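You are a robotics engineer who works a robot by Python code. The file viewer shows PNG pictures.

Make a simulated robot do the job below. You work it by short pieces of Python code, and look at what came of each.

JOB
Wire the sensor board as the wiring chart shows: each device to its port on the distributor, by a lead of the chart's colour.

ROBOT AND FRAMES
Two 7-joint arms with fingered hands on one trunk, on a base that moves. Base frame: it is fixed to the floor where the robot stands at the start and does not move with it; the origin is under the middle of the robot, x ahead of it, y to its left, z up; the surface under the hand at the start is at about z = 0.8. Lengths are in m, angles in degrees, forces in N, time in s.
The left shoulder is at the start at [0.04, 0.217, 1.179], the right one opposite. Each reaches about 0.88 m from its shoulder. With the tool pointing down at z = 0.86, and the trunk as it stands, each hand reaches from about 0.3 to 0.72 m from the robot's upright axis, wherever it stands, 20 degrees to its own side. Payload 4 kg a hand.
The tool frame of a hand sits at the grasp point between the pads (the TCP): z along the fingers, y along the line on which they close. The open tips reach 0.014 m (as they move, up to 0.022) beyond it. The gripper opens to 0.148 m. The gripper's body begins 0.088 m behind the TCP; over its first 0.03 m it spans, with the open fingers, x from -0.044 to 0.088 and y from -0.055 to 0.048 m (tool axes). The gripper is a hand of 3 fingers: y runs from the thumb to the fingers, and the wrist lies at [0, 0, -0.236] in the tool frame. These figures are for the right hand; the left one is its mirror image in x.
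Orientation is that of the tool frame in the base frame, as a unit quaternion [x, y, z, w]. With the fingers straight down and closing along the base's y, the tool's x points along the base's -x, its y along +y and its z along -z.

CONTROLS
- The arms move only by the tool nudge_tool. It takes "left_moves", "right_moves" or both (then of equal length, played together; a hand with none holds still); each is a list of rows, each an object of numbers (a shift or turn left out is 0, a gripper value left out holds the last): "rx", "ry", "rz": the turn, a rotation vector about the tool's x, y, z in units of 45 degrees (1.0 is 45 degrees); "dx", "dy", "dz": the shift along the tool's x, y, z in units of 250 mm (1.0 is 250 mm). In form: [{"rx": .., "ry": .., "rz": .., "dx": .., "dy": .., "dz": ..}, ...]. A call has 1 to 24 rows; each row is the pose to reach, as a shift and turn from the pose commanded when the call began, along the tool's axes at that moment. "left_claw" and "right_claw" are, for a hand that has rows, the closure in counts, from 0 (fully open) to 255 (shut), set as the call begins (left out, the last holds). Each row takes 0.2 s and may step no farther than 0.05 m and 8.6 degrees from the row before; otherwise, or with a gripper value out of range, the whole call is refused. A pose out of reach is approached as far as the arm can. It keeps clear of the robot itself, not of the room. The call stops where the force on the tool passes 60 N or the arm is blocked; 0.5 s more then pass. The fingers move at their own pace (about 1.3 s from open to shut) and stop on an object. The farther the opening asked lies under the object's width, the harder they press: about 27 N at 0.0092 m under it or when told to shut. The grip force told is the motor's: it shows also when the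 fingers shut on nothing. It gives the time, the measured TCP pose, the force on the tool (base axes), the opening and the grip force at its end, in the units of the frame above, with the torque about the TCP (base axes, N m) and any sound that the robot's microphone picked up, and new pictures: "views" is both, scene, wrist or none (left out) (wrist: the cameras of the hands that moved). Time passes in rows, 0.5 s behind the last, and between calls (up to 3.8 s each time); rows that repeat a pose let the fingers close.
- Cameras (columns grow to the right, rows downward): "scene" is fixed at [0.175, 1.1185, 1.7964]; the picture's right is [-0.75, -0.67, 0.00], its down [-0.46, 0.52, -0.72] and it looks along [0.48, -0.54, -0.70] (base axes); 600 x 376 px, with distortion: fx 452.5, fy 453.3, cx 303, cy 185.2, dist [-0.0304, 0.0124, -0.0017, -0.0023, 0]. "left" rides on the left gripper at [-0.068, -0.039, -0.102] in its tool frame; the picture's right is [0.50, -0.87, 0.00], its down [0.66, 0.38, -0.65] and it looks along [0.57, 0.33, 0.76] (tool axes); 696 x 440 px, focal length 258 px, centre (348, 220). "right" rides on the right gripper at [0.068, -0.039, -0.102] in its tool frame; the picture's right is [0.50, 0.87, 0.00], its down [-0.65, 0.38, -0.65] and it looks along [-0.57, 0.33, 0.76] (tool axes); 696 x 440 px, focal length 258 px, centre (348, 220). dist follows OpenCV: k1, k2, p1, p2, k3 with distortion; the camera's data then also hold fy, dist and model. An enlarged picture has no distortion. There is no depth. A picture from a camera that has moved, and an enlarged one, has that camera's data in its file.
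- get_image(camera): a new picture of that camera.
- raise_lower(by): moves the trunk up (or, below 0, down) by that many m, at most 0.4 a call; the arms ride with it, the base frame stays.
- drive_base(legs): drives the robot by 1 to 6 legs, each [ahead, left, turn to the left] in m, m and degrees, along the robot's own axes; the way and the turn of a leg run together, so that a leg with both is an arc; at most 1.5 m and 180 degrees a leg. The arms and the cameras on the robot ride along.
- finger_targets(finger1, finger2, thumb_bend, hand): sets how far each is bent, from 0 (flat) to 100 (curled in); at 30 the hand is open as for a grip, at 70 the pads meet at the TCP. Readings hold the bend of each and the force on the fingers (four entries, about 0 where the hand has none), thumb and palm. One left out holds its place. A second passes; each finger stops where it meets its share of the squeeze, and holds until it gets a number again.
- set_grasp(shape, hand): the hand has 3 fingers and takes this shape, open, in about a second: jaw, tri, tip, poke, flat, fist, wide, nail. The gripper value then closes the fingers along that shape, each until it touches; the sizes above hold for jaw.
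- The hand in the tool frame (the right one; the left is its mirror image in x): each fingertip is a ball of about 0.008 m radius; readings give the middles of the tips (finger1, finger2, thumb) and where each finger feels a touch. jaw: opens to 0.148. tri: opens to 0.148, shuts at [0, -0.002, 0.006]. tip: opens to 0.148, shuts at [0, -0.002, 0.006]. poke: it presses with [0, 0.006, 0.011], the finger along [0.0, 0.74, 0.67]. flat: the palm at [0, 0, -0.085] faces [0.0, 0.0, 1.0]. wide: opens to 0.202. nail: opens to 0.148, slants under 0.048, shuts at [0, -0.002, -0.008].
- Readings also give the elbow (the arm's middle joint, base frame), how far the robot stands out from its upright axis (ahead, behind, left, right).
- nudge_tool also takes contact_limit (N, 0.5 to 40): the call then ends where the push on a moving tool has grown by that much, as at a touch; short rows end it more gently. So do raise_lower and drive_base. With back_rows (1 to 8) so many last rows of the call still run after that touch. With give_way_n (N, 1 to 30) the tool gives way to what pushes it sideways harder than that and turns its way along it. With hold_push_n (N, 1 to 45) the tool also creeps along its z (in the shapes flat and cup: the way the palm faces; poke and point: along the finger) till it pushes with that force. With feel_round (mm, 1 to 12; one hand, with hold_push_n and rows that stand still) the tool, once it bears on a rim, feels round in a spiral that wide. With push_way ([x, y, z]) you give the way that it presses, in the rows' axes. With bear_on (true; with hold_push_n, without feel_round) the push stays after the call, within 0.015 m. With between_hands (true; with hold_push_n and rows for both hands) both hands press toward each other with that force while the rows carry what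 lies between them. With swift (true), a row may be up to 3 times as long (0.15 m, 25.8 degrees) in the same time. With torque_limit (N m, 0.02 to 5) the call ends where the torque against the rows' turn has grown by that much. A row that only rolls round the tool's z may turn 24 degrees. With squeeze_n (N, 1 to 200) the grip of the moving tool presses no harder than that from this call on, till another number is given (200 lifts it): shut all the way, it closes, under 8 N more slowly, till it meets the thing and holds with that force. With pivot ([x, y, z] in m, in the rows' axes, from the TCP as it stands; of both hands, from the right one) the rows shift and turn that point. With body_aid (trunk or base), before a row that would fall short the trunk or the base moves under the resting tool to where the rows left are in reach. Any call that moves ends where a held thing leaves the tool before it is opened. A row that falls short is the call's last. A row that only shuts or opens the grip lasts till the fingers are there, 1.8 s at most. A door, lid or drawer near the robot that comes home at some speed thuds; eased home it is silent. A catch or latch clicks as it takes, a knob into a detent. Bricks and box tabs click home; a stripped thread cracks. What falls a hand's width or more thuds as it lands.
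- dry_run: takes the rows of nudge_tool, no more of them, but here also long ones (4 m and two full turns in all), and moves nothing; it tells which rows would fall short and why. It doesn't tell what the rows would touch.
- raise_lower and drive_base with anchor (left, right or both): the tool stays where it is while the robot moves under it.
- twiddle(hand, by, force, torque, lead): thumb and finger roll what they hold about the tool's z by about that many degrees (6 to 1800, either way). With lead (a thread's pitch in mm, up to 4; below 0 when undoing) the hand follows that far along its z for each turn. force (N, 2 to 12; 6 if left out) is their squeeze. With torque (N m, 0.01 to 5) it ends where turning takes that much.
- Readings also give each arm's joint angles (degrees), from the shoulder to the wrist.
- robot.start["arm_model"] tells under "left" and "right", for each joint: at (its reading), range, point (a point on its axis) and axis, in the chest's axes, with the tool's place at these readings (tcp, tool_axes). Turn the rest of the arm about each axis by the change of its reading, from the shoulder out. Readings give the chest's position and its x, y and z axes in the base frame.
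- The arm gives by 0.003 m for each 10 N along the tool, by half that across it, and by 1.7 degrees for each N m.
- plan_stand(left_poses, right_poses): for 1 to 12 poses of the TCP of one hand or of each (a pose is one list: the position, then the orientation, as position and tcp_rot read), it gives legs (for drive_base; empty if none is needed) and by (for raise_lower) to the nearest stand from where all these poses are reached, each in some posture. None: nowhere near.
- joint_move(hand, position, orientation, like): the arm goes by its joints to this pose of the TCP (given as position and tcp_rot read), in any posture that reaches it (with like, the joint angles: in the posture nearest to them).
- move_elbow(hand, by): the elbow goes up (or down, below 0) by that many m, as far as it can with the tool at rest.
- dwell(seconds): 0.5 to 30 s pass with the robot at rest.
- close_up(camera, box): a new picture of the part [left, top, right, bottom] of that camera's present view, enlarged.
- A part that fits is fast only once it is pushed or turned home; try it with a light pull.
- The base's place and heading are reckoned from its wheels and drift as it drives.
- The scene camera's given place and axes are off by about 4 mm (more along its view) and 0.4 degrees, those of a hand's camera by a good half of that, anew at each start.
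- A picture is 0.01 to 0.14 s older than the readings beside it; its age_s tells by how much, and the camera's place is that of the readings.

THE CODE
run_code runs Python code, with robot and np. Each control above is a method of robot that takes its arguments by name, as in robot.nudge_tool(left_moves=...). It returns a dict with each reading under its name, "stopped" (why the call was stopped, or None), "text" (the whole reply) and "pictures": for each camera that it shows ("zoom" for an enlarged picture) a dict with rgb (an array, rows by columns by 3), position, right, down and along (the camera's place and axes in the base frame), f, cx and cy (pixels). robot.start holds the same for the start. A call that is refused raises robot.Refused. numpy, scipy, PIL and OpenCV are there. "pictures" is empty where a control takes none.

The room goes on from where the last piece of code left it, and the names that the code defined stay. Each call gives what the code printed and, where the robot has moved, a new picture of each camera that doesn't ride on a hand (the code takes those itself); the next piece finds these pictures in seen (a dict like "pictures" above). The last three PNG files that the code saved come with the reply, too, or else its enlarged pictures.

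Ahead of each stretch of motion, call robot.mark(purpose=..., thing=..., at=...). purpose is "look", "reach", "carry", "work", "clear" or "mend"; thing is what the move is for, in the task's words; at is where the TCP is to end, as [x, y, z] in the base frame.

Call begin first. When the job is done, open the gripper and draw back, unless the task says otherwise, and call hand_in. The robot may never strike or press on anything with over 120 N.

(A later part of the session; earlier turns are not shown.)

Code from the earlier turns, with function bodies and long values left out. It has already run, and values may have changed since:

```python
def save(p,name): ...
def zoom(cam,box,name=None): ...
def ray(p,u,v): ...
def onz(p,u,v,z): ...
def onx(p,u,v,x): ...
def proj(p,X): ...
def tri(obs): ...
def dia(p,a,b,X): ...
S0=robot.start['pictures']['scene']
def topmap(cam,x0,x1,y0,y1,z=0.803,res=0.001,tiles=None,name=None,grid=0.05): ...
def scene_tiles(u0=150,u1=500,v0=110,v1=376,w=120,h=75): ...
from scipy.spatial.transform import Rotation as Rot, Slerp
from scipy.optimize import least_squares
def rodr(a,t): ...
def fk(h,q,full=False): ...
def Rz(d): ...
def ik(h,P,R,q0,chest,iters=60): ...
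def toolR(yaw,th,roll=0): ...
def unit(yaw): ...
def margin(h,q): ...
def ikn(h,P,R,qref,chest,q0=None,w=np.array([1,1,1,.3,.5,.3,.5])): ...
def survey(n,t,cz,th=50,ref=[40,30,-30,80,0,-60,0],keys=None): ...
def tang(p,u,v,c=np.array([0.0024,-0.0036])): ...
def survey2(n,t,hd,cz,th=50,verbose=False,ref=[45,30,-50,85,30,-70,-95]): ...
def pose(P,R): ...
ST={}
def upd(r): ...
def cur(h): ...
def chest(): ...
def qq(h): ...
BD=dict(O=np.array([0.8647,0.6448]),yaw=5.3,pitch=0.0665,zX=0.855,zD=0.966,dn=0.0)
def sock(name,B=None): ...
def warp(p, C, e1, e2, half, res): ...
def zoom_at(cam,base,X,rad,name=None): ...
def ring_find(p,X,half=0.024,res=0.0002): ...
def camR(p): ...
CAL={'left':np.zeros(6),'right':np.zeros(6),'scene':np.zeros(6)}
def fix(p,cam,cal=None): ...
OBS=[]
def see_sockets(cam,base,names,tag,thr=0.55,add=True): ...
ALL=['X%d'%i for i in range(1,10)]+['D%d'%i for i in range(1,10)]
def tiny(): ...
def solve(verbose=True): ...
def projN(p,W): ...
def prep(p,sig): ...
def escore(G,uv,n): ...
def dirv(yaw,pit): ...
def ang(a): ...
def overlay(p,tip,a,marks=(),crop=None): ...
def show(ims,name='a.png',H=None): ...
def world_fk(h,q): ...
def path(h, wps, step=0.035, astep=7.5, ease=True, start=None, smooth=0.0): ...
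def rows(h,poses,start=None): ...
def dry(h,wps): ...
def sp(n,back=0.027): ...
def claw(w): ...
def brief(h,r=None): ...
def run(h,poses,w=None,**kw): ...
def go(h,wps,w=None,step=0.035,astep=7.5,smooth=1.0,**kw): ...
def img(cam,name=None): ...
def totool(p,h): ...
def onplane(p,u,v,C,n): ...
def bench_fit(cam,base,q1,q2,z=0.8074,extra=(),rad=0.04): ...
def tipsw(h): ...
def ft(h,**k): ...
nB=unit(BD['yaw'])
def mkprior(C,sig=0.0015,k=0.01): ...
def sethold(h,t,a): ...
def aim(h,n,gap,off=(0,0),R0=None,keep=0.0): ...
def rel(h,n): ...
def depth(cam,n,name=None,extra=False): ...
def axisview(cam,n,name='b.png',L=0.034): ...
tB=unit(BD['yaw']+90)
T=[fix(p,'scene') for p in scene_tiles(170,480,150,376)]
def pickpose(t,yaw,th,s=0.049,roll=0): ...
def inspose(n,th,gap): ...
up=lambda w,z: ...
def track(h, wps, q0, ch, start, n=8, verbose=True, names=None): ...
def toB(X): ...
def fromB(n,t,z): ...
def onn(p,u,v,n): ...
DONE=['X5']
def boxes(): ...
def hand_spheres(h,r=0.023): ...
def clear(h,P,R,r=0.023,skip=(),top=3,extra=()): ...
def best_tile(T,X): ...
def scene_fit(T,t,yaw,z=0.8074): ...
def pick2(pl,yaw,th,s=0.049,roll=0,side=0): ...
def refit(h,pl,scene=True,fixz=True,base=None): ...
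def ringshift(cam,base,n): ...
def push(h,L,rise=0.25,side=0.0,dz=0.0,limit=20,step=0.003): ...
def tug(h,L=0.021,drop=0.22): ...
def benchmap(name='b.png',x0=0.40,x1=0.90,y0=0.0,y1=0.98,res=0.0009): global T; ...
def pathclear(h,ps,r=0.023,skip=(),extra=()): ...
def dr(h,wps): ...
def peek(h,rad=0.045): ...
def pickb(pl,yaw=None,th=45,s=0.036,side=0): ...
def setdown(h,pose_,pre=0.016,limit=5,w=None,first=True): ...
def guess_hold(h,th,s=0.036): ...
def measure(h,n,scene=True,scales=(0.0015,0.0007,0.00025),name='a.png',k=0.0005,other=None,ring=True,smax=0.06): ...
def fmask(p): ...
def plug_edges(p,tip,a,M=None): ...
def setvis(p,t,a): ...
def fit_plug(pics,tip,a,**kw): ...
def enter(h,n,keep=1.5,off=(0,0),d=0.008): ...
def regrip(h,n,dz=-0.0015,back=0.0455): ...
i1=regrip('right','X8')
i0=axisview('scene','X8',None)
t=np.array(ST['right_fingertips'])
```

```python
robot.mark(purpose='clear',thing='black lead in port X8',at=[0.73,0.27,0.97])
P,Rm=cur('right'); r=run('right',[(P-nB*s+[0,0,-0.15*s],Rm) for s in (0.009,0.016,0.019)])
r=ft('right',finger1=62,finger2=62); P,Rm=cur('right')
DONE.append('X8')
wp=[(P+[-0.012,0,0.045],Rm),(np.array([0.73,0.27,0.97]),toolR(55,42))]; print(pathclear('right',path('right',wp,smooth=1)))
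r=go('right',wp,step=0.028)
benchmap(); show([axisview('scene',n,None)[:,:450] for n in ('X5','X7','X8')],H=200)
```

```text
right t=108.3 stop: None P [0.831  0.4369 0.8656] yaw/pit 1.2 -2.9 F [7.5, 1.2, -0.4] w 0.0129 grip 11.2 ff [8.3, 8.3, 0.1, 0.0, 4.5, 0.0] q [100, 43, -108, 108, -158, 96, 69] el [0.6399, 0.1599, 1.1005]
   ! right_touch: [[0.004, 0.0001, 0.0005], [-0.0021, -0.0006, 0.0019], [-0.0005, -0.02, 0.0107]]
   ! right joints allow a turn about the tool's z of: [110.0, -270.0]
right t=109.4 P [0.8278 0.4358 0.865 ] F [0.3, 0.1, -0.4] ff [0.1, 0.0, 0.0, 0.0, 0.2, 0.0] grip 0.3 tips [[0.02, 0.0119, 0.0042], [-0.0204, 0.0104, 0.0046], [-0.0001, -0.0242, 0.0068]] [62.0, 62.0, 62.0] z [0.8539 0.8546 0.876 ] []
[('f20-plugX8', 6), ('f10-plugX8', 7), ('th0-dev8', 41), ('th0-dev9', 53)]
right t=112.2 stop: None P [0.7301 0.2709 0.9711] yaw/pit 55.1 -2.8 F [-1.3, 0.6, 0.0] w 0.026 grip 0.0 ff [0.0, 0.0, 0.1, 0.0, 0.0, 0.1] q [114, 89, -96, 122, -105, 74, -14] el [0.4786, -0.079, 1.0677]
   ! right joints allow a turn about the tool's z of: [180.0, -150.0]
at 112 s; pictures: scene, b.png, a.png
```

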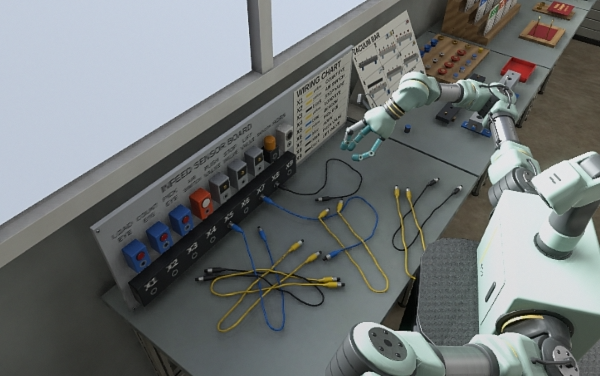

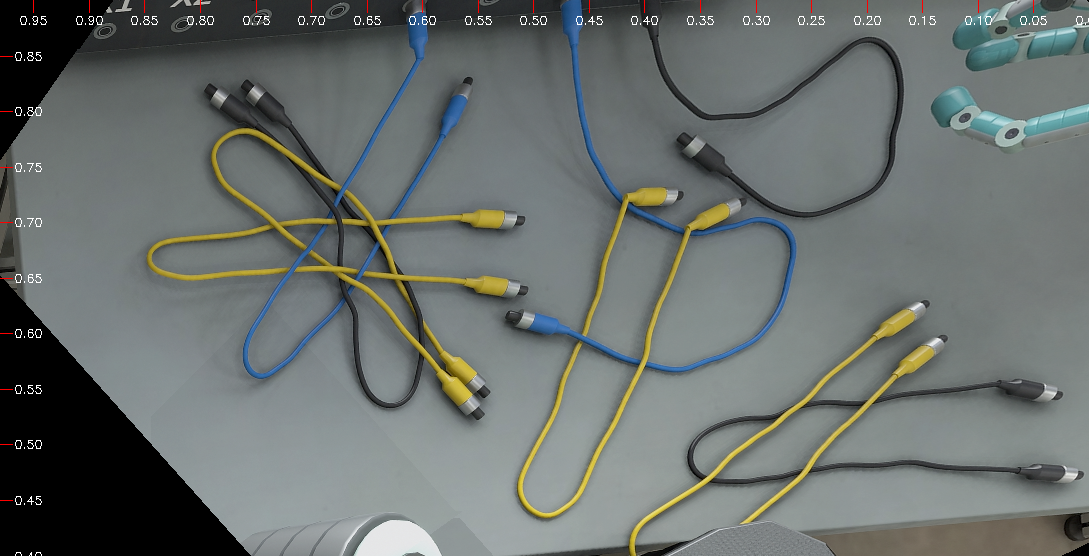

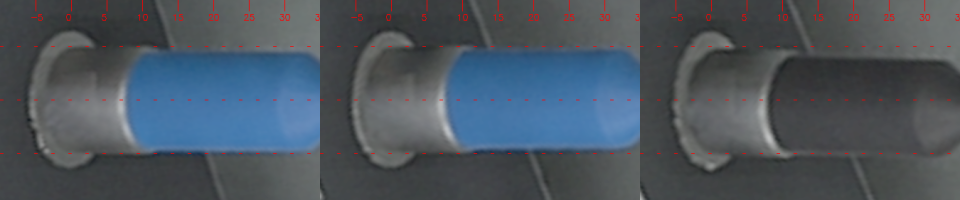

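```python
K1,i1=scene_fit(T,(0.822,0.795),53); K2,i2=scene_fit(T,(0.826,0.762),50)
Ya1,i3=scene_fit(T,(0.702,0.508),-92); Ya2,i4=scene_fit(T,(0.638,0.505),-98); Yb1,i5=scene_fit(T,(0.545,0.542),-138); Yb2,i6=scene_fit(T,(0.523,0.547),-138)
Yc1,i7=scene_fit(T,(0.724,0.365),-88); Yc2,i8=scene_fit(T,(0.718,0.31),-62); Yd1,i9=scene_fit(T,(0.628,0.145),-58); Yd2,i10=scene_fit(T,(0.596,0.13),-52)
show([i1,i2,i3,i4,i5,i6,i7,i8,i9,i10],H=150)
hov=(np.array([0.72,0.78,0.96]),toolR(25,45))
ql,e=ikn('left',*hov,[100,25,-115,80,-110,60,20],chest()); print(ql.round(),e)
q0=qq('left')
for s in np.linspace(0,1,9):
    P,RR,pts=world_fk('left',q0+(ql-q0)*s); print('   ',P.round(2),'wr',pts[5].round(2),'el',pts[3].round(2))
def ins(n,th=42,gap=0.0): 
    R=toolR(BD['yaw'],th); return sock(n)-nB*(0.036+gap)-R@np.array([0,0.003,0.006]),R
track('left',[pickb(K1),ins('X3'),pickb(Yb2,-110),ins('X1'),ins('D1'),pickb(Ya1,-80),ins('X6'),pickb(Yc1,-70),ins('X4'),pickb(Yd1),ins('X2')],ql,chest(),hov,names='K1 X3 Yb X1 D1 Ya X6 Yc X4 Yd X2'.split());
```

```text
[0.8171 0.7973 0.8074] 49.9 0.48
[0.8231 0.7629 0.8074] 47.4 0.55
[0.6995 0.512  0.8074] -93.1 0.6
[0.6367 0.509  0.8074] -98.2 0.6
[0.5431 0.5438 0.8074] -132.3 0.58
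[0.5231 0.5495 0.8074] -136.9 0.65
[0.7221 0.3748 0.8074] -87.2 0.47
[0.7151 0.3157 0.8074] -65.9 0.52
[0.6255 0.1509 0.8074] -56.5 0.57
[0.5949 0.1351 0.8074] -51.8 0.58
[ 110.   20. -109.   90. -137.   74.   58.] 3.8496291192326203e-16
    [0.03 1.   1.06] wr [0.03 1.   1.29] el [0.27 0.87 1.24]
    [-0.06  0.89  1.18] wr [0.04 0.94 1.38] el [0.27 0.87 1.24]
    [-0.04  0.75  1.3 ] wr [0.1  0.86 1.45] el [0.28 0.86 1.24]
    [0.07 0.61 1.38] wr [0.18 0.79 1.49] el [0.29 0.86 1.24]
    [0.25 0.51 1.38] wr [0.28 0.73 1.48] el [0.3  0.85 1.23]
    [0.44 0.49 1.31] wr [0.38 0.68 1.43] el [0.31 0.85 1.22]
    [0.6  0.54 1.19] wr [0.47 0.66 1.35] el [0.32 0.85 1.21]
    [0.69 0.65 1.06] wr [0.54 0.67 1.24] el [0.33 0.85 1.19]
    [0.72 0.78 0.96] wr [0.57 0.71 1.13] el [0.33 0.86 1.17]
   K1 [91, -4, -113, 50, -144, 80, 68] err 0.000 margin 19 el [0.43 0.73 1.06]
   X3 [94, 13, -102, 63, -120, 53, 24] err 0.000 margin 20 el [0.38 0.82 1.08]
   Yb [85, 18, -96, 78, -74, 90, -113] err 0.000 margin 41 el [0.36 0.85 1.03]
   X1 [93, 18, -103, 46, -97, 48, -5] err 0.000 margin 41 el [0.36 0.85 1.07]
   D1 [102, 16, -103, 42, -93, 59, -13] err 0.000 margin 39 el [0.36 0.84 1.13]
   Ya [83, 5, -91, 54, -73, 76, -92] err 0.000 margin 28 el [0.4  0.78 1.02]
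   X6 [93, -7, -100, 61, -135, 65, 41] err 0.000 margin 16 el [0.44 0.71 1.07]
   Yc [81, -6, -89, 61, -86, 59, -58] err 0.000 margin 17 el [0.43 0.72 1.  ]
   X4 [94, 7, -102, 65, -126, 57, 33] err 0.000 margin 22 el [0.4  0.8  1.08]
   Yd [73, -23, -90, 83, -144, 64, 12] err 0.034 margin 0 el [0.44 0.6  0.97]
   X2 [87, 17, -87, 57, -124, 59, 7] err 0.000 margin 7 el [0.37 0.85 1.04]
at 112 s; pictures: a.png
```

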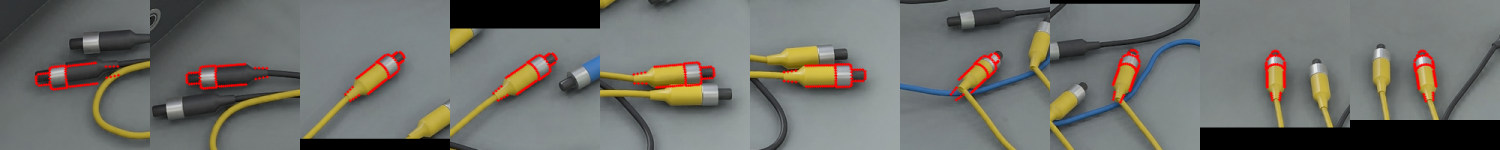

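```python
robot.mark(purpose='reach',thing='plug of the black lead for X3',at=pickb(K2)[0].tolist())
try:
    r=upd(robot.joint_move(hand='left',position=hov[0].tolist(),orientation=Rot.from_matrix(hov[1]).as_quat().tolist(),like=ql.tolist())); brief('left',r)
    L2=img('left','a.png')
except robot.Refused as e:
    print('refused',e); tiny()
```

```text
left t=121.7 stop: None P [0.7195 0.7797 0.96  ] yaw/pit 25.3 -0.2 F [0.2, 0.5, 0.5] w 0.1481 grip 0.0 ff [0.0, 0.0, 0.0, 0.0, 0.0, 0.0] q [110, 21, -108, 92, -137, 75, 58] el [0.3312, 0.8587, 1.1719]
at 122 s; pictures: scene, a.png
```

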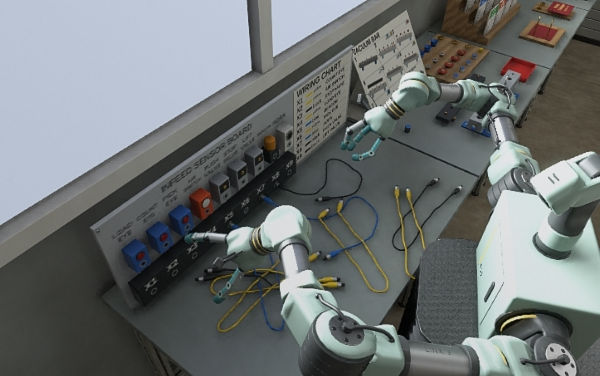

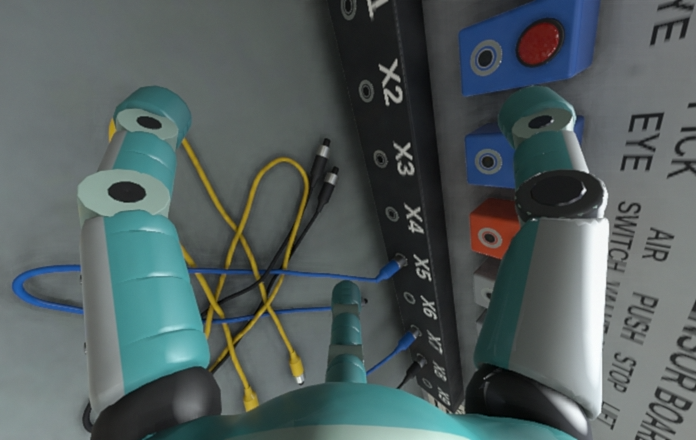

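```python
free=lambda: [n for n in ALL if n not in DONE]
see_sockets('left',L2,free(),10); see_sockets('right',img('right'),free(),10)
import inspect
def solve(verbose=True):
    def unpack(x):
        B=dict(O=x[0:2],yaw=x[2],pitch=x[3],zX=x[4],zD=x[5],dn=x[6]); return B,{'right':x[7:13],'left':x[13:19],'scene':x[19:25]}
    tags=sorted({(o['cam'],o['tag']) for o in OBS if o['cam']!='scene'})
    def f(x,raw=False):
        B,C=unpack(x); r=[]; vw=x[25:].reshape(-1,6)
        for o in OBS:
            c=C[o['cam']].copy()
            if o['cam']!='scene': c=c+vw[tags.index((o['cam'],o['tag']))]
            R=o['R']@Rot.from_rotvec(c[3:]).as_matrix(); q=R.T@(sock(o['n'],B)-o['pos']-o['R']@c[:3]); L=np.linalg.norm(q)
            r+=list((q-o['d']*L)/(0.00012+0.0002*L))
        if raw: return np.array(r).reshape(-1,3)
        for k in ('right','left'): r+=list(C[k][:3]/0.0015)+list(C[k][3:]/0.004)
        r+=list(C['scene'][:3]/0.015)+list(C['scene'][3:]/0.02)+[B['dn']/0.0005,(B['zX']-0.8603)/0.0005,(B['pitch']-0.066)/0.0001,(B['zD']-B['zX']-0.11)/0.0002]
        r+=list((vw/[0.0009,0.0009,0.0009,0.003,0.003,0.003]).ravel())
        return np.array(r)
    x0=np.r_[BD['O'],BD['yaw'],BD['pitch'],BD['zX'],BD['zD'],BD['dn'],CAL['right'],CAL['left'],CAL['scene'],np.zeros(6*len(tags))]
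    s=least_squares(f,x0,loss='soft_l1',f_scale=2,x_scale=np.r_[[0.001]*2,0.1,[0.001]*(len(x0)-3)])
    B,C=unpack(s.x); BD.update(B); CAL.update(C)
    global nB,tB; nB=unit(BD['yaw']); tB=unit(BD['yaw']+90)
    if verbose:
        print({k:np.round(v,4).tolist() for k,v in BD.items()}); print({k:np.round(v*1000,1).tolist() for k,v in CAL.items()}); print('rms',np.sqrt((f(s.x,True)**2).sum(1).mean()),'last view',s.x[25:].reshape(-1,6)[[i for i,t in enumerate(tags) if t[1]==max(k[1] for k in tags)]].round(4)*1000)
solve()
K1,i1=refit('left',K1,scene=False,base=L2); K2,i2=refit('left',K2,scene=False,base=L2)
def localmap(h,C,half=0.07,base=None,name='b.png',res=0.00025,z=0.806):
    base=fix(base or (img(h) if h!='scene' else S0),h); p=fix(zoom_at(h,base,np.array([C[0],C[1],z]),half*1.2),h)
    return topmap(h,C[0]-half,C[0]+half,C[1]-half,C[1]+half,z=z,res=res,tiles=[p],name=name,grid=0.02)
localmap('left',(0.78,0.75),base=L2); show(i1+i2,H=250)
```

```text
left X2(0.84 +3.1 -3.3) X3(0.79 +2.1 -3.6) X4(0.80 +1.1 -3.9) X6(0.79 -1.0 -4.3) X9(0.79 -4.1 -5.0) D2(0.92 +2.7 -1.4) D3(0.93 +2.0 -1.6) D4(0.93 +1.2 -1.8)
right X6(0.57 +10.8 -5.4) D4(0.74 +14.6 -2.5) D5(0.83 +12.1 -2.4) D6(0.82 +9.8 -2.2)
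{'O': [0.8535, 0.6365], 'yaw': 4.8573, 'pitch': 0.066, 'zX': 0.8602, 'zD': 0.9702, 'dn': -0.0001}
{'left': [0.8, 1.0, 0.9, -1.9, 2.6, 1.1], 'right': [-0.1, 0.3, -0.9, 1.3, 3.1, -0.7], 'scene': [-5.8, 1.0, 1.2, 0.4, 15.7, -4.8]}
rms 0.6772835928905759 last view [[ 0.3  0.3  0.3 -1.   1.4  0.6]
 [ 0.  -0.3 -0.   1.7 -0.4  1. ]]
plug [0.8154 0.798  0.8074] yaw 48.9 score 0.38 moved [-1.6  0.7  0. ]
plug [0.821  0.7638 0.8074] yaw 47.4 score 0.50 moved [-2.1  0.9  0. ]
at 122 s; pictures: b.png, a.png
```

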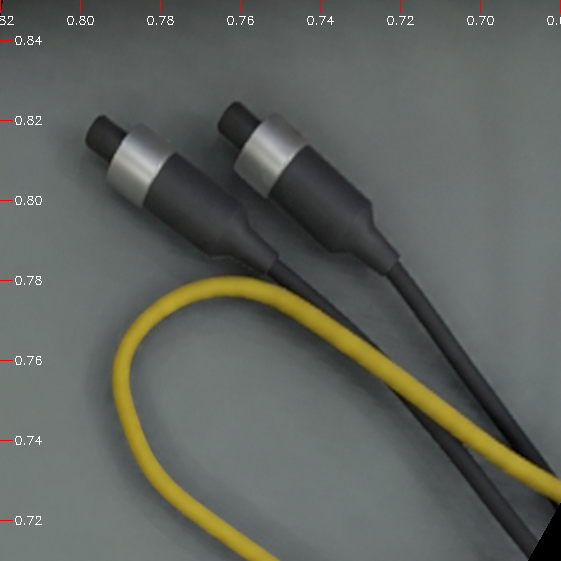

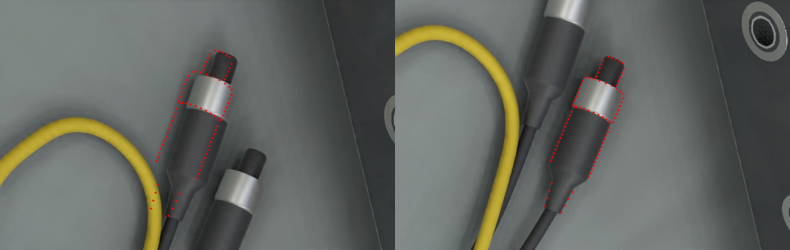

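```python
Lf=fix(L2,'left')
TL=[fix(zoom('left',b),'left') for b in ([170,140,370,290],[170,250,370,400],[60,200,260,350],[300,230,440,380])]
topmap('left',0.58,0.86,0.50,0.86,z=0.804,tiles=TL,name='a.png',res=0.0004,grid=0.02)
B2,i1=scene_fit([fix(q,'scene') for q in []]+T,(0.827,0.56),-24)
for yaw in (-24,-10):
    b2=pickb(B2,yaw); print(yaw,clear('right',*b2,top=4))
    dr('right',[(np.array([0.75,0.5,0.97]),toolR(10,42)),up(b2,0.05),b2,up(b2,0.03),(np.array([0.785,0.50,0.88]),toolR(-5,42)),(np.array([0.80,0.42,0.98]),toolR(0,42)),ins('D8',42,0.015),ins('D8',42,-0.015)])
```

```text
[0.8259 0.561  0.8074] -24.7 0.49
-24 ['f11-bench 8', 'f21-bench 8', 'th0-bench 21', 'f21-plugX5 32']
every row is in reach
-10 ['f11-bench 8', 'f21-bench 8', 'th0-bench 21', 'th0-dist 35']
every row is in reach
at 122 s; pictures: scene, a.png
```

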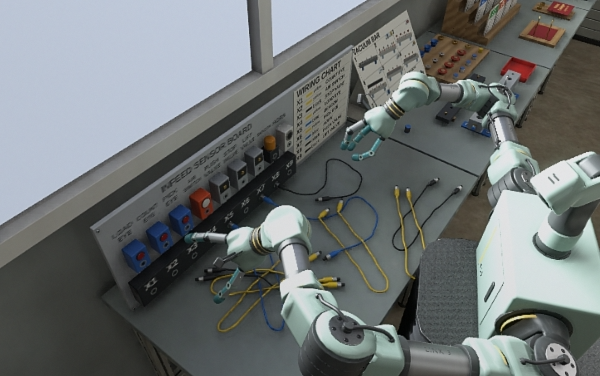

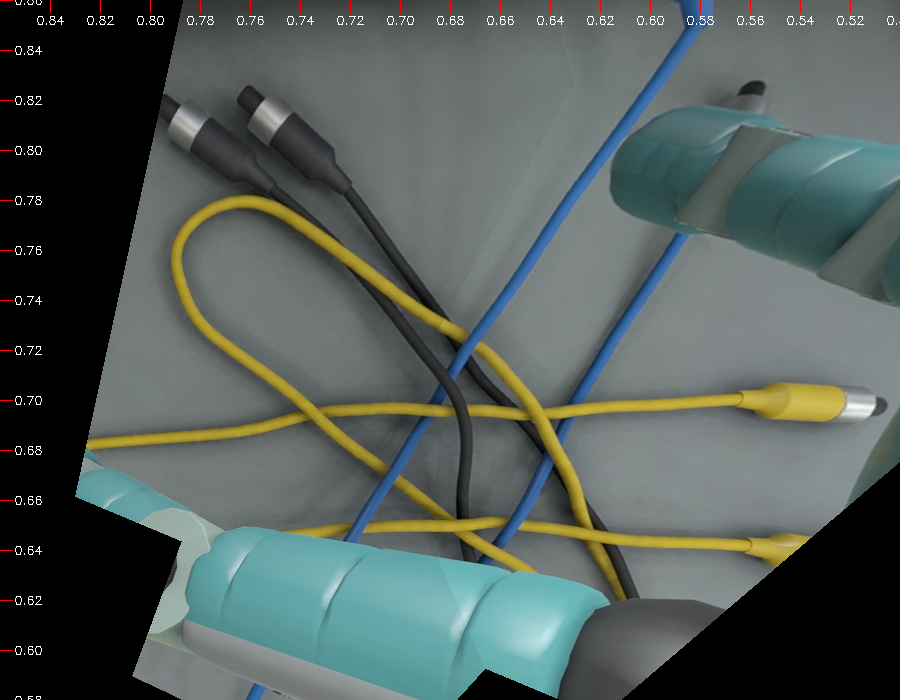

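```python
Rp=toolR(-86,24,0); Rp=rodr(unit(-86),np.radians(4))@Rp
print((Rp@np.array([-0.026,0.015,0.006])).round(4),(Rp@np.array([0.026,0.015,0.006])).round(4))
Pp=np.array([0.6705,0.740,0.815])-Rp@np.array([0,0.015,0.008])
wp=[(Pp+[0,0,0.035],Rp)]
if dr('left',wp+[(Pp+[0,0,-0.008],Rp)]):
    robot.mark(purpose='reach',thing='yellow leads of the woven pile, to hold them down',at=Pp.tolist())
    r=go('left',wp,w=0.044,step=0.025)
    print(tipsw('left'))
    b=img('left','a.png')
else: tiny()
```

```text
[ 0.0259  0.0131 -0.0097] [-0.0259  0.0095 -0.0134]
every row is in reach
left t=125.7 stop: None P [0.6706 0.7311 0.8643] yaw/pit -84.7 -21.2 F [-0.2, 0.0, 0.9] w 0.0446 grip 0.0 ff [0.0, 0.0, 0.1, 0.0, 0.1, 0.1] q [98, 16, -105, 56, -80, 90, -108] el [0.365, 0.8457, 1.1041]
   ! left joints allow a turn about the tool's z of: [60.0, -290.0]
[[0.6968 0.7439 0.8551]
 [0.6454 0.741  0.851 ]
 [0.6719 0.7011 0.8709]]
at 126 s; pictures: scene, a.png
```

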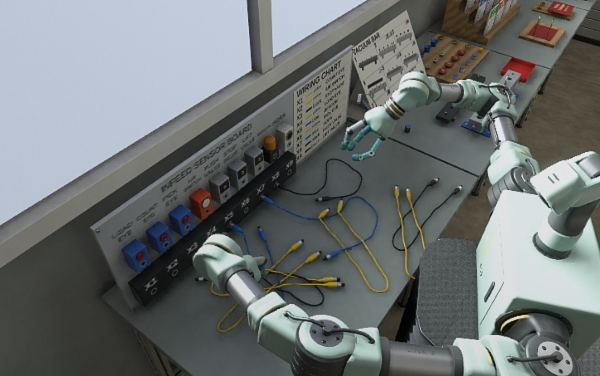

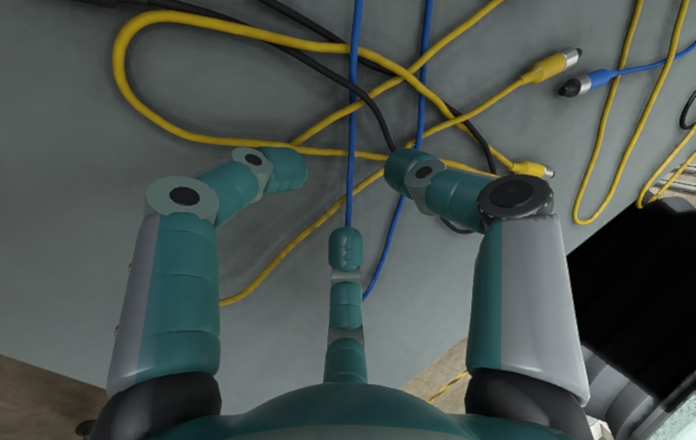

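```python
bf=fix(b,'left'); c1_=onz(bf,291,146,0.806); print(c1_,onz(bf,330,213,0.803),onz(bf,300,240,0.803))
P,Rm=cur('left'); d=c1_-(tipsw('left')[0]+[-0.002,-0.002,0]); d[2]=0; d[0]=np.clip(d[0],-0.003,0.003); print(d)
robot.mark(purpose='work',thing='yellow leads of the woven pile, held down',at=(Pp+d).tolist())
ps=path('left',[(P+d+[0,0,-0.027],Rm)],0.014,ease=False); r=run('left',ps)
P,Rm=cur('left'); r=go('left',[(P+[0,0,-0.018],Rm)],step=0.004,contact_limit=9); print(tipsw('left'))
zoom('left',[200,80,480,300],'b.png')
b2=pickb(B2,-13); wp=[(np.array([0.755,0.50,0.96]),toolR(10,44)),up(b2,0.04)]
robot.mark(purpose='reach',thing='free plug of the blue lead of X5',at=b2[0].tolist())
print(pathclear('right',path('right',wp,smooth=1)))
r=go('right',wp,step=0.028); print(ST['right_fingertips'])
B2,ims=refit('right',B2,scene=False); show(ims,H=280)
```

```text
[0.6961 0.737  0.806 ] [0.6396 0.7408 0.803 ] [0.6352 0.7712 0.803 ]
[ 0.0013 -0.0049  0.    ]
left t=126.6 stop: None P [0.672  0.7262 0.8364] yaw/pit -84.7 -21.2 F [-0.4, 1.0, 0.2] w 0.0446 grip 0.1 ff [0.0, 0.0, 0.1, 0.0, 0.0, 0.0] q [96, 16, -105, 56, -80, 87, -107] el [0.3717, 0.8444, 1.086]
   ! left joints allow a turn about the tool's z of: [60.0, -290.0]
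left t=128.6 stop: stopped in row 6 (left hand): the force on the tool changed by as much as was asked; the commanded pose now lies on the row's line, as far along as the tool got P [0.6721 0.7265 0.8252] yaw/pit -84.7 -21.2 F [-0.3, 0.6, 3.6] w 0.0446 grip 0.0 ff [0.1, 0.0, 0.0, 0.1, 0.1, 0.1] q [95, 16, -105, 56, -80, 86, -107] el [0.3685, 0.8406, 1.0803]
   ! left joints allow a turn about the tool's z of: [60.0, -290.0]
   ! stopped in row 6 (left hand): the force on the tool changed by as much as was asked; the commanded pose now lies on the row's line, as far along as the tool got
[[0.697  0.7396 0.8154]
 [0.6469 0.7364 0.8119]
 [0.6734 0.6965 0.8318]]
[('f20-plugX5', 20), ('th0-dist', 35), ('f10-plugX7', 41), ('th0-plugX7', 49)]
right t=132.3 stop: None P [0.7914 0.5781 0.8618] yaw/pit -13.0 0.2 F [0.5, -0.2, -0.5] w 0.026 grip 0.2 ff [0.0, 0.0, 0.0, 0.0, 0.0, 0.1] q [103, 12, -116, 87, -150, 105, 86] el [0.6221, 0.3476, 1.1302]
   ! right joints allow a turn about the tool's z of: [90.0, -270.0]
[[0.02, 0.0119, 0.0064], [-0.0189, 0.011, 0.0062], [-0.0001, -0.0242, 0.0068]]
plug [0.8255 0.564  0.8074] yaw -24.9 score 0.38 moved [-0.3  3.   0. ]
at 132 s; pictures: scene, b.png, a.png
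```

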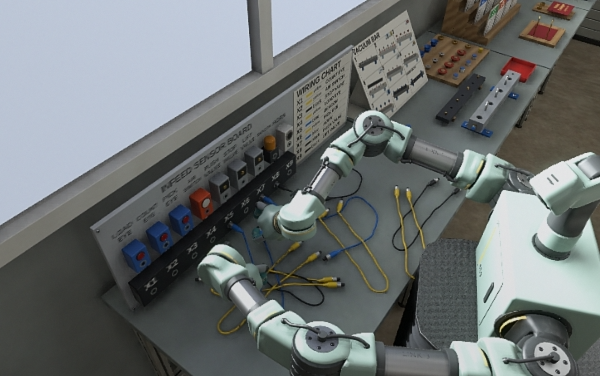

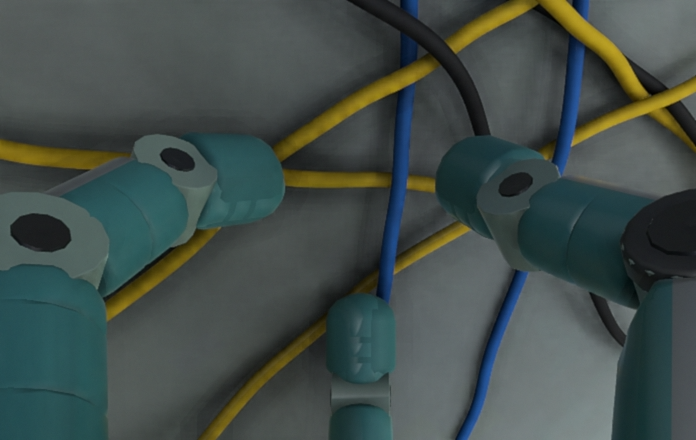

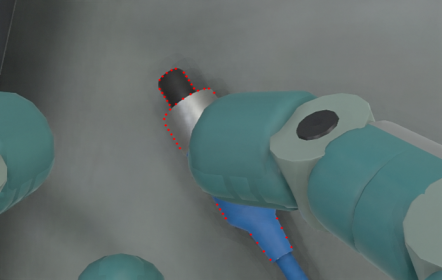

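```python
P,Rm=cur('left'); r=run('left',[(P+[0,0,-0.002],Rm),(P+[0,0,-0.004],Rm)],contact_limit=8); print(tipsw('left'))
def grab(h,pose_,first=True,limit=5):
    r=setdown(h,pose_,limit=limit,first=first)
    z=tipsw(h)[:2,2]; ff=ST[h+'_finger forces']
    if z.max()>0.8115 or abs(z[0]-z[1])>0.003: print('NOT DOWN'); return False
    if ST[h+'_force'][2]<2.5:
        P,Rm=cur(h); run(h,[(P+[0,0,-0.002],Rm)])
    ft(h,finger1=69,finger2=69); t=np.array(ST[h+'_fingertips'])
    if abs(t[0,0]+t[1,0])>0.006: print('UNEVEN'); return False
    ft(h,finger1=78,finger2=78); t=np.array(ST[h+'_fingertips'])
    return abs(t[0,0]-t[1,0])>0.02 and min(ST[h+'_finger forces'][:2])>6
b2=pickb(B2,-14,s=0.037); ok=grab('right',b2); print(ok); peek('right')
```

```text
left t=133.2 stop: None P [0.6704 0.7271 0.8244] yaw/pit -84.8 -21.1 F [-1.5, 0.1, 8.7] w 0.0446 grip 0.1 ff [0.0, 0.1, 0.0, 0.0, 0.0, 0.0] q [95, 16, -105, 56, -80, 85, -106] el [0.3689, 0.8442, 1.0811]
   ! left joints allow a turn about the tool's z of: [60.0, -290.0]
[[0.6964 0.7385 0.8147]
 [0.6451 0.7356 0.8115]
 [0.6716 0.6972 0.831 ]]
right t=134.5 stop: None P [0.7951 0.5784 0.8339] yaw/pit -13.8 0.0 F [0.1, 0.3, 0.0] w 0.026 grip 0.1 ff [0.0, 0.0, 0.1, 0.0, 0.0, 0.0] q [100, 11, -117, 84, -152, 104, 87] el [0.6229, 0.3589, 1.1076]
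   ! right joints allow a turn about the tool's z of: [90.0, -280.0]
right t=136.6 stop: stopped in row 6 (right hand): the force on the tool changed by as much as was asked; the commanded pose now lies on the row's line, as far along as the tool got P [0.7944 0.5786 0.8211] yaw/pit -14.2 0.3 F [1.7, -2.4, 7.0] w 0.0257 grip 3.5 ff [3.4, 3.9, 0.1, 0.0, 0.0, 0.0] q [99, 10, -117, 83, -152, 104, 88] el [0.6208, 0.3641, 1.0986]
   ! right_touch: [[0.0148, 0.0157, 0.0149], [-0.0155, 0.0161, 0.0149], -]
   ! right joints allow a turn about the tool's z of: [90.0, -280.0]
   ! stopped in row 6 (right hand): the force on the tool changed by as much as was asked; the commanded pose now lies on the row's line, as far along as the tool got
   err [ 1.1 -0.6  2.8] [[0.018, 0.0123, 0.0061], [-0.0191, 0.0134, 0.0067], [-0.0001, -0.0242, 0.0068]] [0.8081 0.8068 0.8335]
right t=138.3 P [0.7925 0.5819 0.8197] F [-2.7, 0.1, 4.4] ff [2.6, 3.1, 0.0, 0.0, 0.1, 0.0] grip 3.1 tips [[0.0139, 0.0058, 0.0099], [-0.0156, 0.0068, 0.0093], [-0.0001, -0.0242, 0.0068]] [64.0, 64.0, 62.0] z [0.8086 0.8083 0.832 ] ['right_touch: [[0.0095, 0.0082, 0.0159], [-0.0107, 0.0102, 0.0154], -]']
right t=139.2 P [0.7938 0.5796 0.8189] F [-0.6, 0.7, -0.8] ff [6.1, 6.3, 0.0, 0.0, 0.1, 0.0] grip 6.3 tips [[0.0139, 0.004, 0.008], [-0.0136, 0.0046, 0.0061], [-0.0001, -0.0242, 0.0068]] [66.0, 67.0, 62.0] z [0.8105 0.8113 0.8312] ['right_touch: [[0.0085, 0.0042, 0.0089], [-0.007, 0.0049, 0.0081], -]']
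True
at 140 s; pictures: scene, a.png
```

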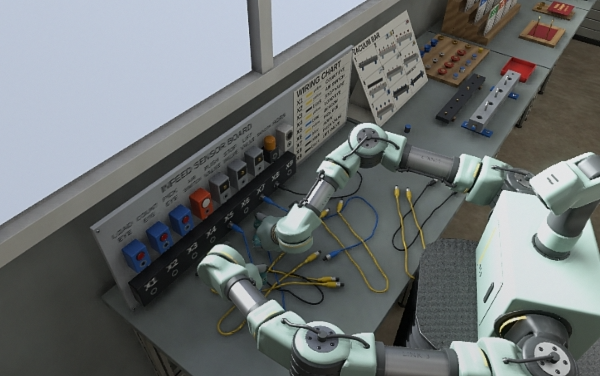

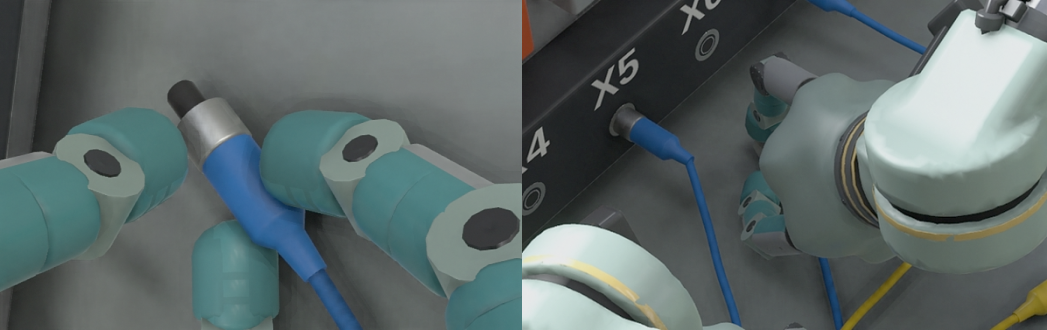

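```python
r=ft('right',finger1=85,finger2=85); guess_hold('right',43,0.036)
P,Rm=cur('right'); Rx=toolR(BD['yaw'],43)
robot.mark(purpose='carry',thing='blue lead of X5 to the beacon',at=aim('right','D8',0,R0=Rx)[0].tolist())
wp=[(P+[-0.002,-0.008,0.035],Rm),(np.array([0.795,0.505,0.915]),toolR(-12,44))]
print(pathclear('right',path('right',wp,smooth=1)))
r=go('right',wp,step=0.014,contact_limit=5); print(ST['right_fingertips'],ST['left_force'])
i1=zoom('right',[270,110,440,250])['rgb']; i2=zoom('scene',[190,190,370,350])['rgb']
show([np.asarray(i).astype(np.uint8) for i in (i1,i2)],H=376)
```

```text
right t=145.2 P [0.7938 0.5797 0.819 ] F [1.2, 0.6, -0.6] ff [8.0, 7.6, 0.0, 0.0, 0.0, 0.0] grip 7.9 tips [[0.0142, 0.002, 0.0071], [-0.0121, 0.0013, 0.0056], [-0.0001, -0.0242, 0.0068]] [67.0, 68.0, 62.0] z [0.8126 0.8141 0.8313] ['right_touch: [[0.0076, 0.0043, 0.0085], [-0.0069, 0.0021, 0.0073], -]']
[('f21-bench', 26), ('f10-plugX7', 26), ('f11-bench', 27), ('th0-plugX7', 30)]
right t=151.3 stop: None P [0.7952 0.5046 0.9162] yaw/pit -12.0 -0.5 F [-0.8, -0.2, -0.2] w 0.0152 grip 7.6 ff [7.9, 7.8, 0.0, 0.1, 0.0, 0.0] q [113, 23, -119, 100, -146, 104, 85] el [0.6231, 0.2713, 1.1785]
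   ! right_touch: [[0.0083, 0.004, 0.0079], [-0.0078, 0.0032, 0.0065], -]
   ! right joints allow a turn about the tool's z of: [100.0, -270.0]
[[0.0131, 0.0033, 0.0078], [-0.0121, 0.0013, 0.0056], [-0.0001, -0.0242, 0.0068]] [0.1, 0.7, 1.5]
at 152 s; pictures: scene, a.png
```

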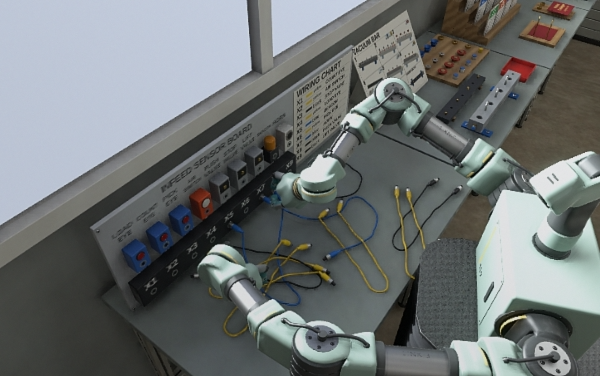

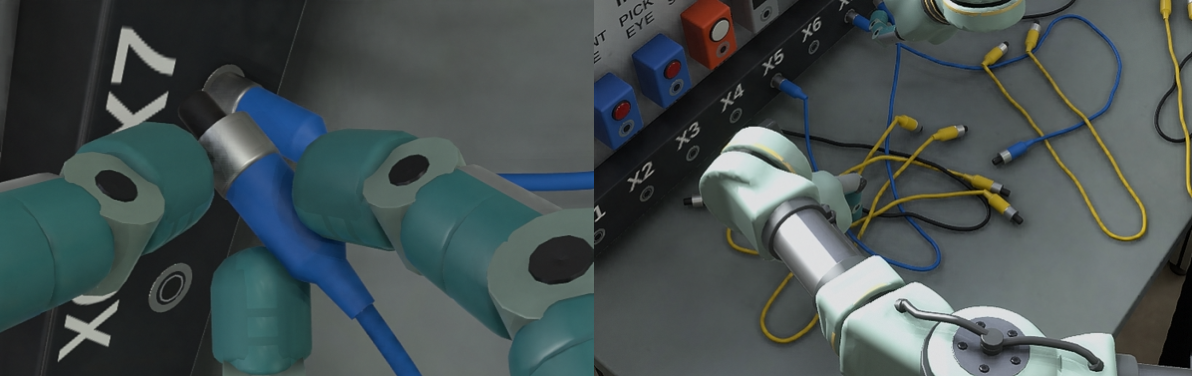

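```python
wp=[(np.array([0.803,0.445,0.972]),toolR(0,43)),aim('right','D8',0.013,R0=Rx)]
print(pathclear('right',path('right',wp,smooth=1)))
r=go('right',wp,step=0.014); print(ST['right_fingertips'],ST['left_force'])
b=measure('right','D8'); zoom('scene',[190,140,400,330],'b.png');
```

```text
[('th0-dev8', 18), ('th0-dev7', 36), ('f20-plugX7', 46)]
right t=154.6 stop: None P [0.819  0.436  0.9768] yaw/pit 4.8 -2.5 F [-0.6, 0.3, -0.9] w 0.0158 grip 7.5 ff [7.6, 7.7, 0.0, 0.0, 0.1, 0.1] q [121, 42, -116, 109, -141, 92, 65] el [0.6116, 0.1473, 1.1934]
   ! right_touch: [[0.007, 0.0032, 0.009], [-0.0077, 0.0028, 0.0077], -]
   ! right joints allow a turn about the tool's z of: [130.0, -250.0]
[[0.013, 0.0037, 0.0079], [-0.0124, 0.0011, 0.0067], [-0.0001, -0.0242, 0.0068]] [0.7, -0.1, 2.4]
cam shift [ 0.  -1.1 -0.8] was [-12.2   0.1  -0.9  -0.1  -0.5] now (n,t,z,yaw,pitch) [-12.5  -6.1   1.6 -10.5   9.7] score 0.75 s 36.4 pinch off [-0.4  0.4  2.7] th 32
at 155 s; pictures: scene, a.png, b.png
```

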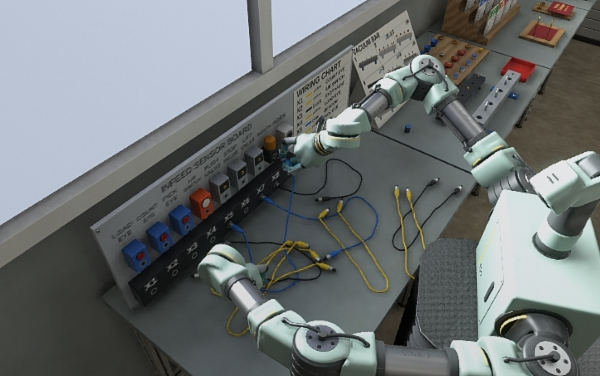

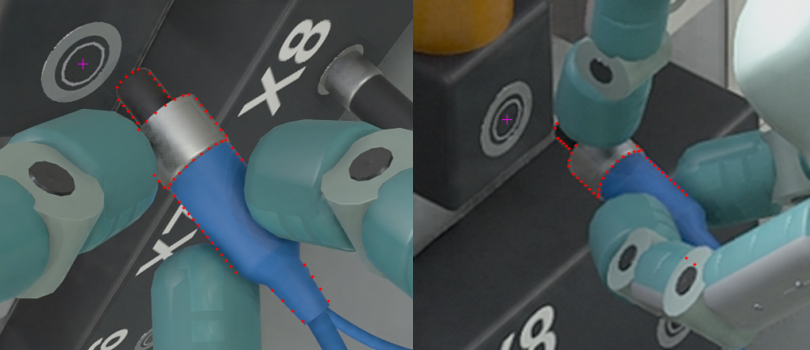

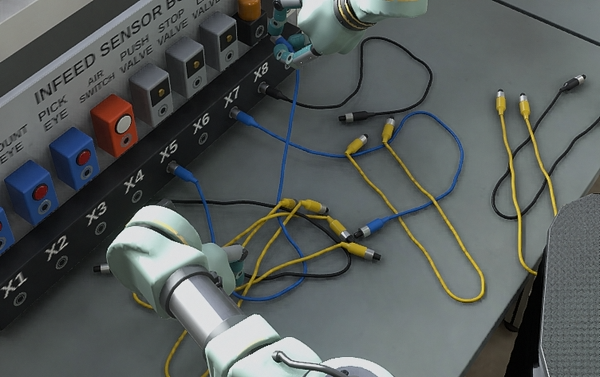

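```python
r=ft('right',thumb_bend=66)
b=measure('right','D8')
print(clear('right',*aim('right','D8',-0.006,keep=1.5),r=-ST['right_fingertips'][2][1]))
```

```text
right t=156.3 P [0.8186 0.4361 0.9772] F [-0.6, -0.4, -0.1] ff [7.7, 7.8, 0.0, 0.0, 0.2, 0.0] grip 8.1 tips [[0.013, 0.0037, 0.0079], [-0.0124, 0.0011, 0.0067], [-0.0006, -0.0148, 0.0065]] [67.0, 69.0, 66.0] z [0.9688 0.9715 0.9824] ['right_touch: [[0.0073, 0.0034, 0.0094], [-0.0065, 0.0028, 0.0072], -]']
cam shift [ 0.  -1.1 -0.7] was [-12.9  -5.9   2.  -10.5   9.6] now (n,t,z,yaw,pitch) [-12.9  -6.1   1.6 -10.9   8.9] score 0.67 s 36.4 pinch off [-0.4  0.3  2.6] th 33
['th0-dev8 3', 'f10-dev8 20', 'f20-dev8 24']
at 156 s; pictures: scene, a.png
```

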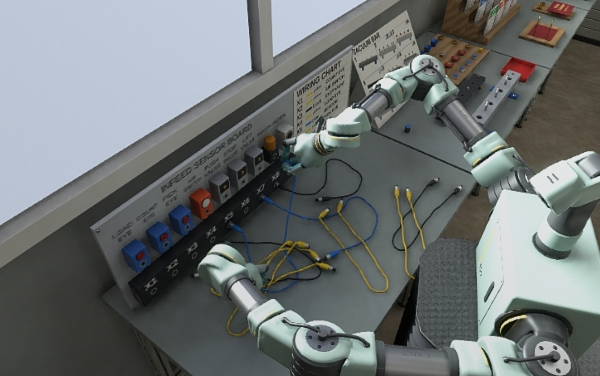

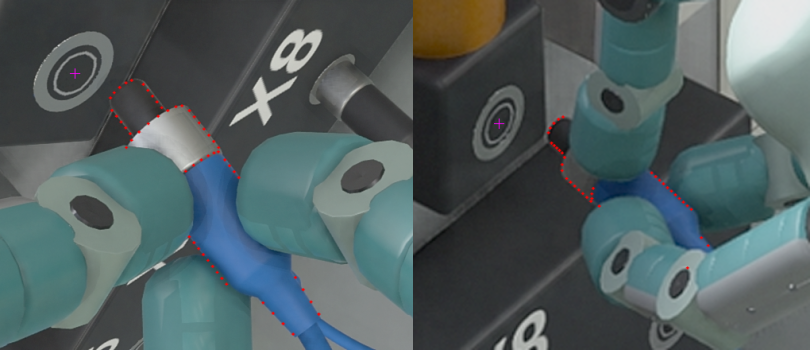

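```python
def lineup(h,n,keep=1.5,gap=0.005,**kw):
    r=go(h,[aim(h,n,gap,keep=keep)],step=0.006,astep=4); return measure(h,n,name='b.png',**kw)
def enter(h,n,keep=2.0,off=(0,0),d=0.008,seat=0.004,views=True):
    w1=aim(h,n,0.003,keep=keep,off=off); w2=aim(h,n,-d,keep=keep,off=off)
    ps=path(h,[w1],0.005,3,ease=False)+path(h,[w2],0.003,ease=False,start=w1)
    r=run(h,ps,contact_limit=7.5); print('   rel',rel(h,n),'F',np.round(Rz(-BD['yaw'])@np.array(ST[h+'_force']),1))
    show([axisview(h,n,None),axisview('scene',n,None)],H=230); return r
b=lineup('right','D8')
robot.mark(purpose='work',thing='blue lead of X5 into the beacon',at=aim('right','D8',-0.005)[0].tolist())
e=rel('right','D8')
if abs(e[1])<3 and abs(e[2])<3: r=enter('right','D8',d=0.010)
```

```text
right t=157.8 stop: None P [0.8273 0.4369 0.9797] yaw/pit 14.6 -10.5 F [-0.3, 1.1, -0.8] w 0.0081 grip 7.9 ff [7.4, 7.9, 0.0, 0.0, 0.4, 0.0] q [121, 45, -114, 101, -126, 84, 47] el [0.6086, 0.1341, 1.1898]
   ! right_touch: [[0.0077, 0.0042, 0.009], [-0.0071, 0.0035, 0.007], [0.0011, -0.0118, 0.012]]
   ! right joints allow a turn about the tool's z of: [150.0, -230.0]
cam shift [ 0.7 -0.5 -0. ] was [-4.6  0.5 -1.3 -1.2  1. ] now (n,t,z,yaw,pitch) [-4.5 -0.3  0.4 -2.9  2. ] score 0.71 s 36.5 pinch off [-0.1 -0.1  1.7] th 31
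right t=159.5 stop: stopped in row 6 (right hand): the held thing left the tool; the commanded pose is now the measured one P [0.8361 0.4344 0.9805] yaw/pit 15.7 -11.3 F [0.0, -0.2, 0.0] w 0.0039 grip 0.0 ff [0.0, 0.1, 0.0, 0.1, 0.0, 0.0] q [120, 45, -113, 99, -124, 83, 44] el [0.6123, 0.1347, 1.1877]
   ! right joints allow a turn about the tool's z of: [160.0, -220.0]
   ! stopped in row 6 (right hand): the held thing left the tool; the commanded pose is now the measured one
   rel [ 4.  -2.8  0.6 -1.8  1.1] F [-0.  -0.2  0. ]
at 160 s; pictures: scene, b.png, a.png
```

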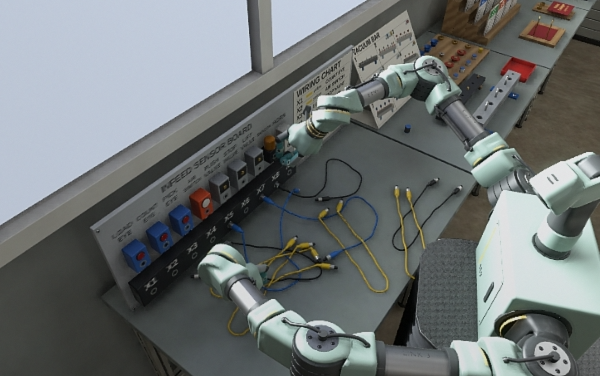

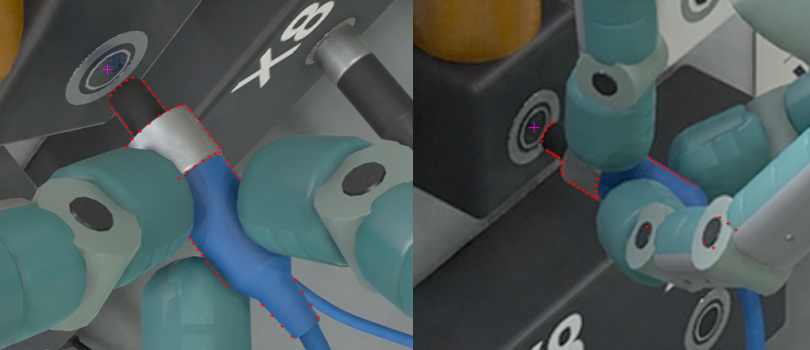

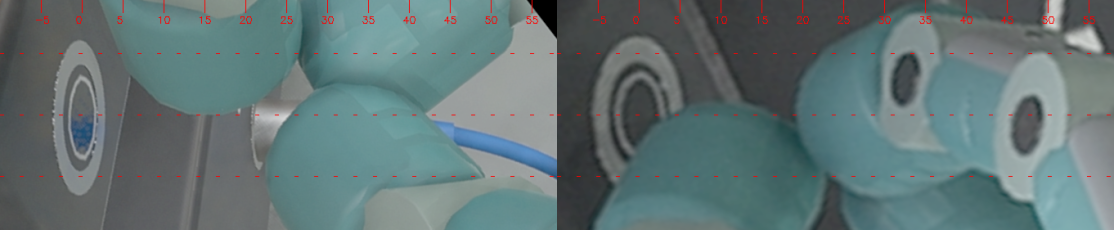

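```python
print(r['text'][-300:]); print(ST['right_fingertips'],ST['left_force'])
zoom('scene',[200,150,380,310],'a.png')
b=img('right','b.png')
```

```text
g: [0.1439, 0.4034, 27.3]
stands out: [0.697, 0.276, 0.365, 0.532]
chest position: [0.1531, 0.4045, 1.057]
chest axes: [[0.8883, 0.4592, -0.0048], [-0.4592, 0.8883, 0.0008], [0.0046, 0.0015, 1.0]]
stopped in row 6 (right hand): the held thing left the tool; the commanded pose is now the measured one
[[0.0073, 0.0026, 0.0049], [-0.0049, -0.0005, 0.0023], [-0.0006, -0.0148, 0.0065]] [-0.3, -0.4, 1.5]
at 160 s; pictures: a.png, b.png
```

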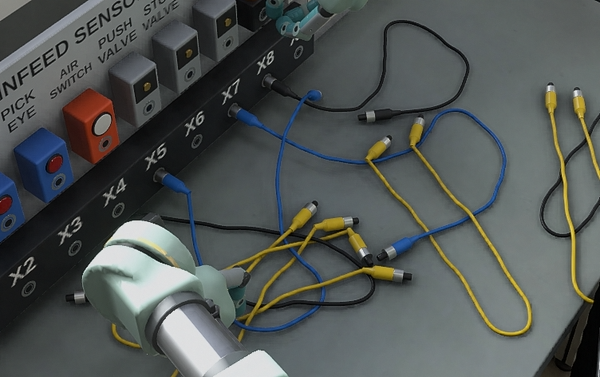

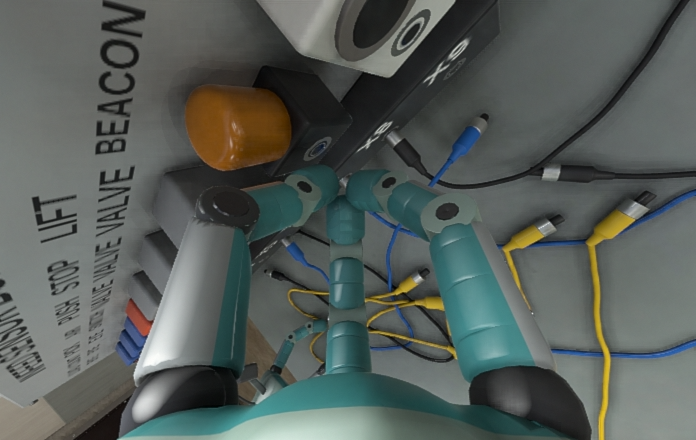

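```python
ps_=fix(zoom('scene',[268,172,318,204]),'scene'); pr_=fix(zoom('right',[400,90,540,220]),'right')
show([np.clip((np.asarray(p['rgb'])/255.)**0.7*255,0,255).astype(np.uint8) for p in (ps_,pr_)],H=400)
show([axisview('scene',n,None)[:,:450] for n in ('X5','X7','X8')],'b.png',H=150)
```

```text
at 160 s; pictures: a.png, b.png
```

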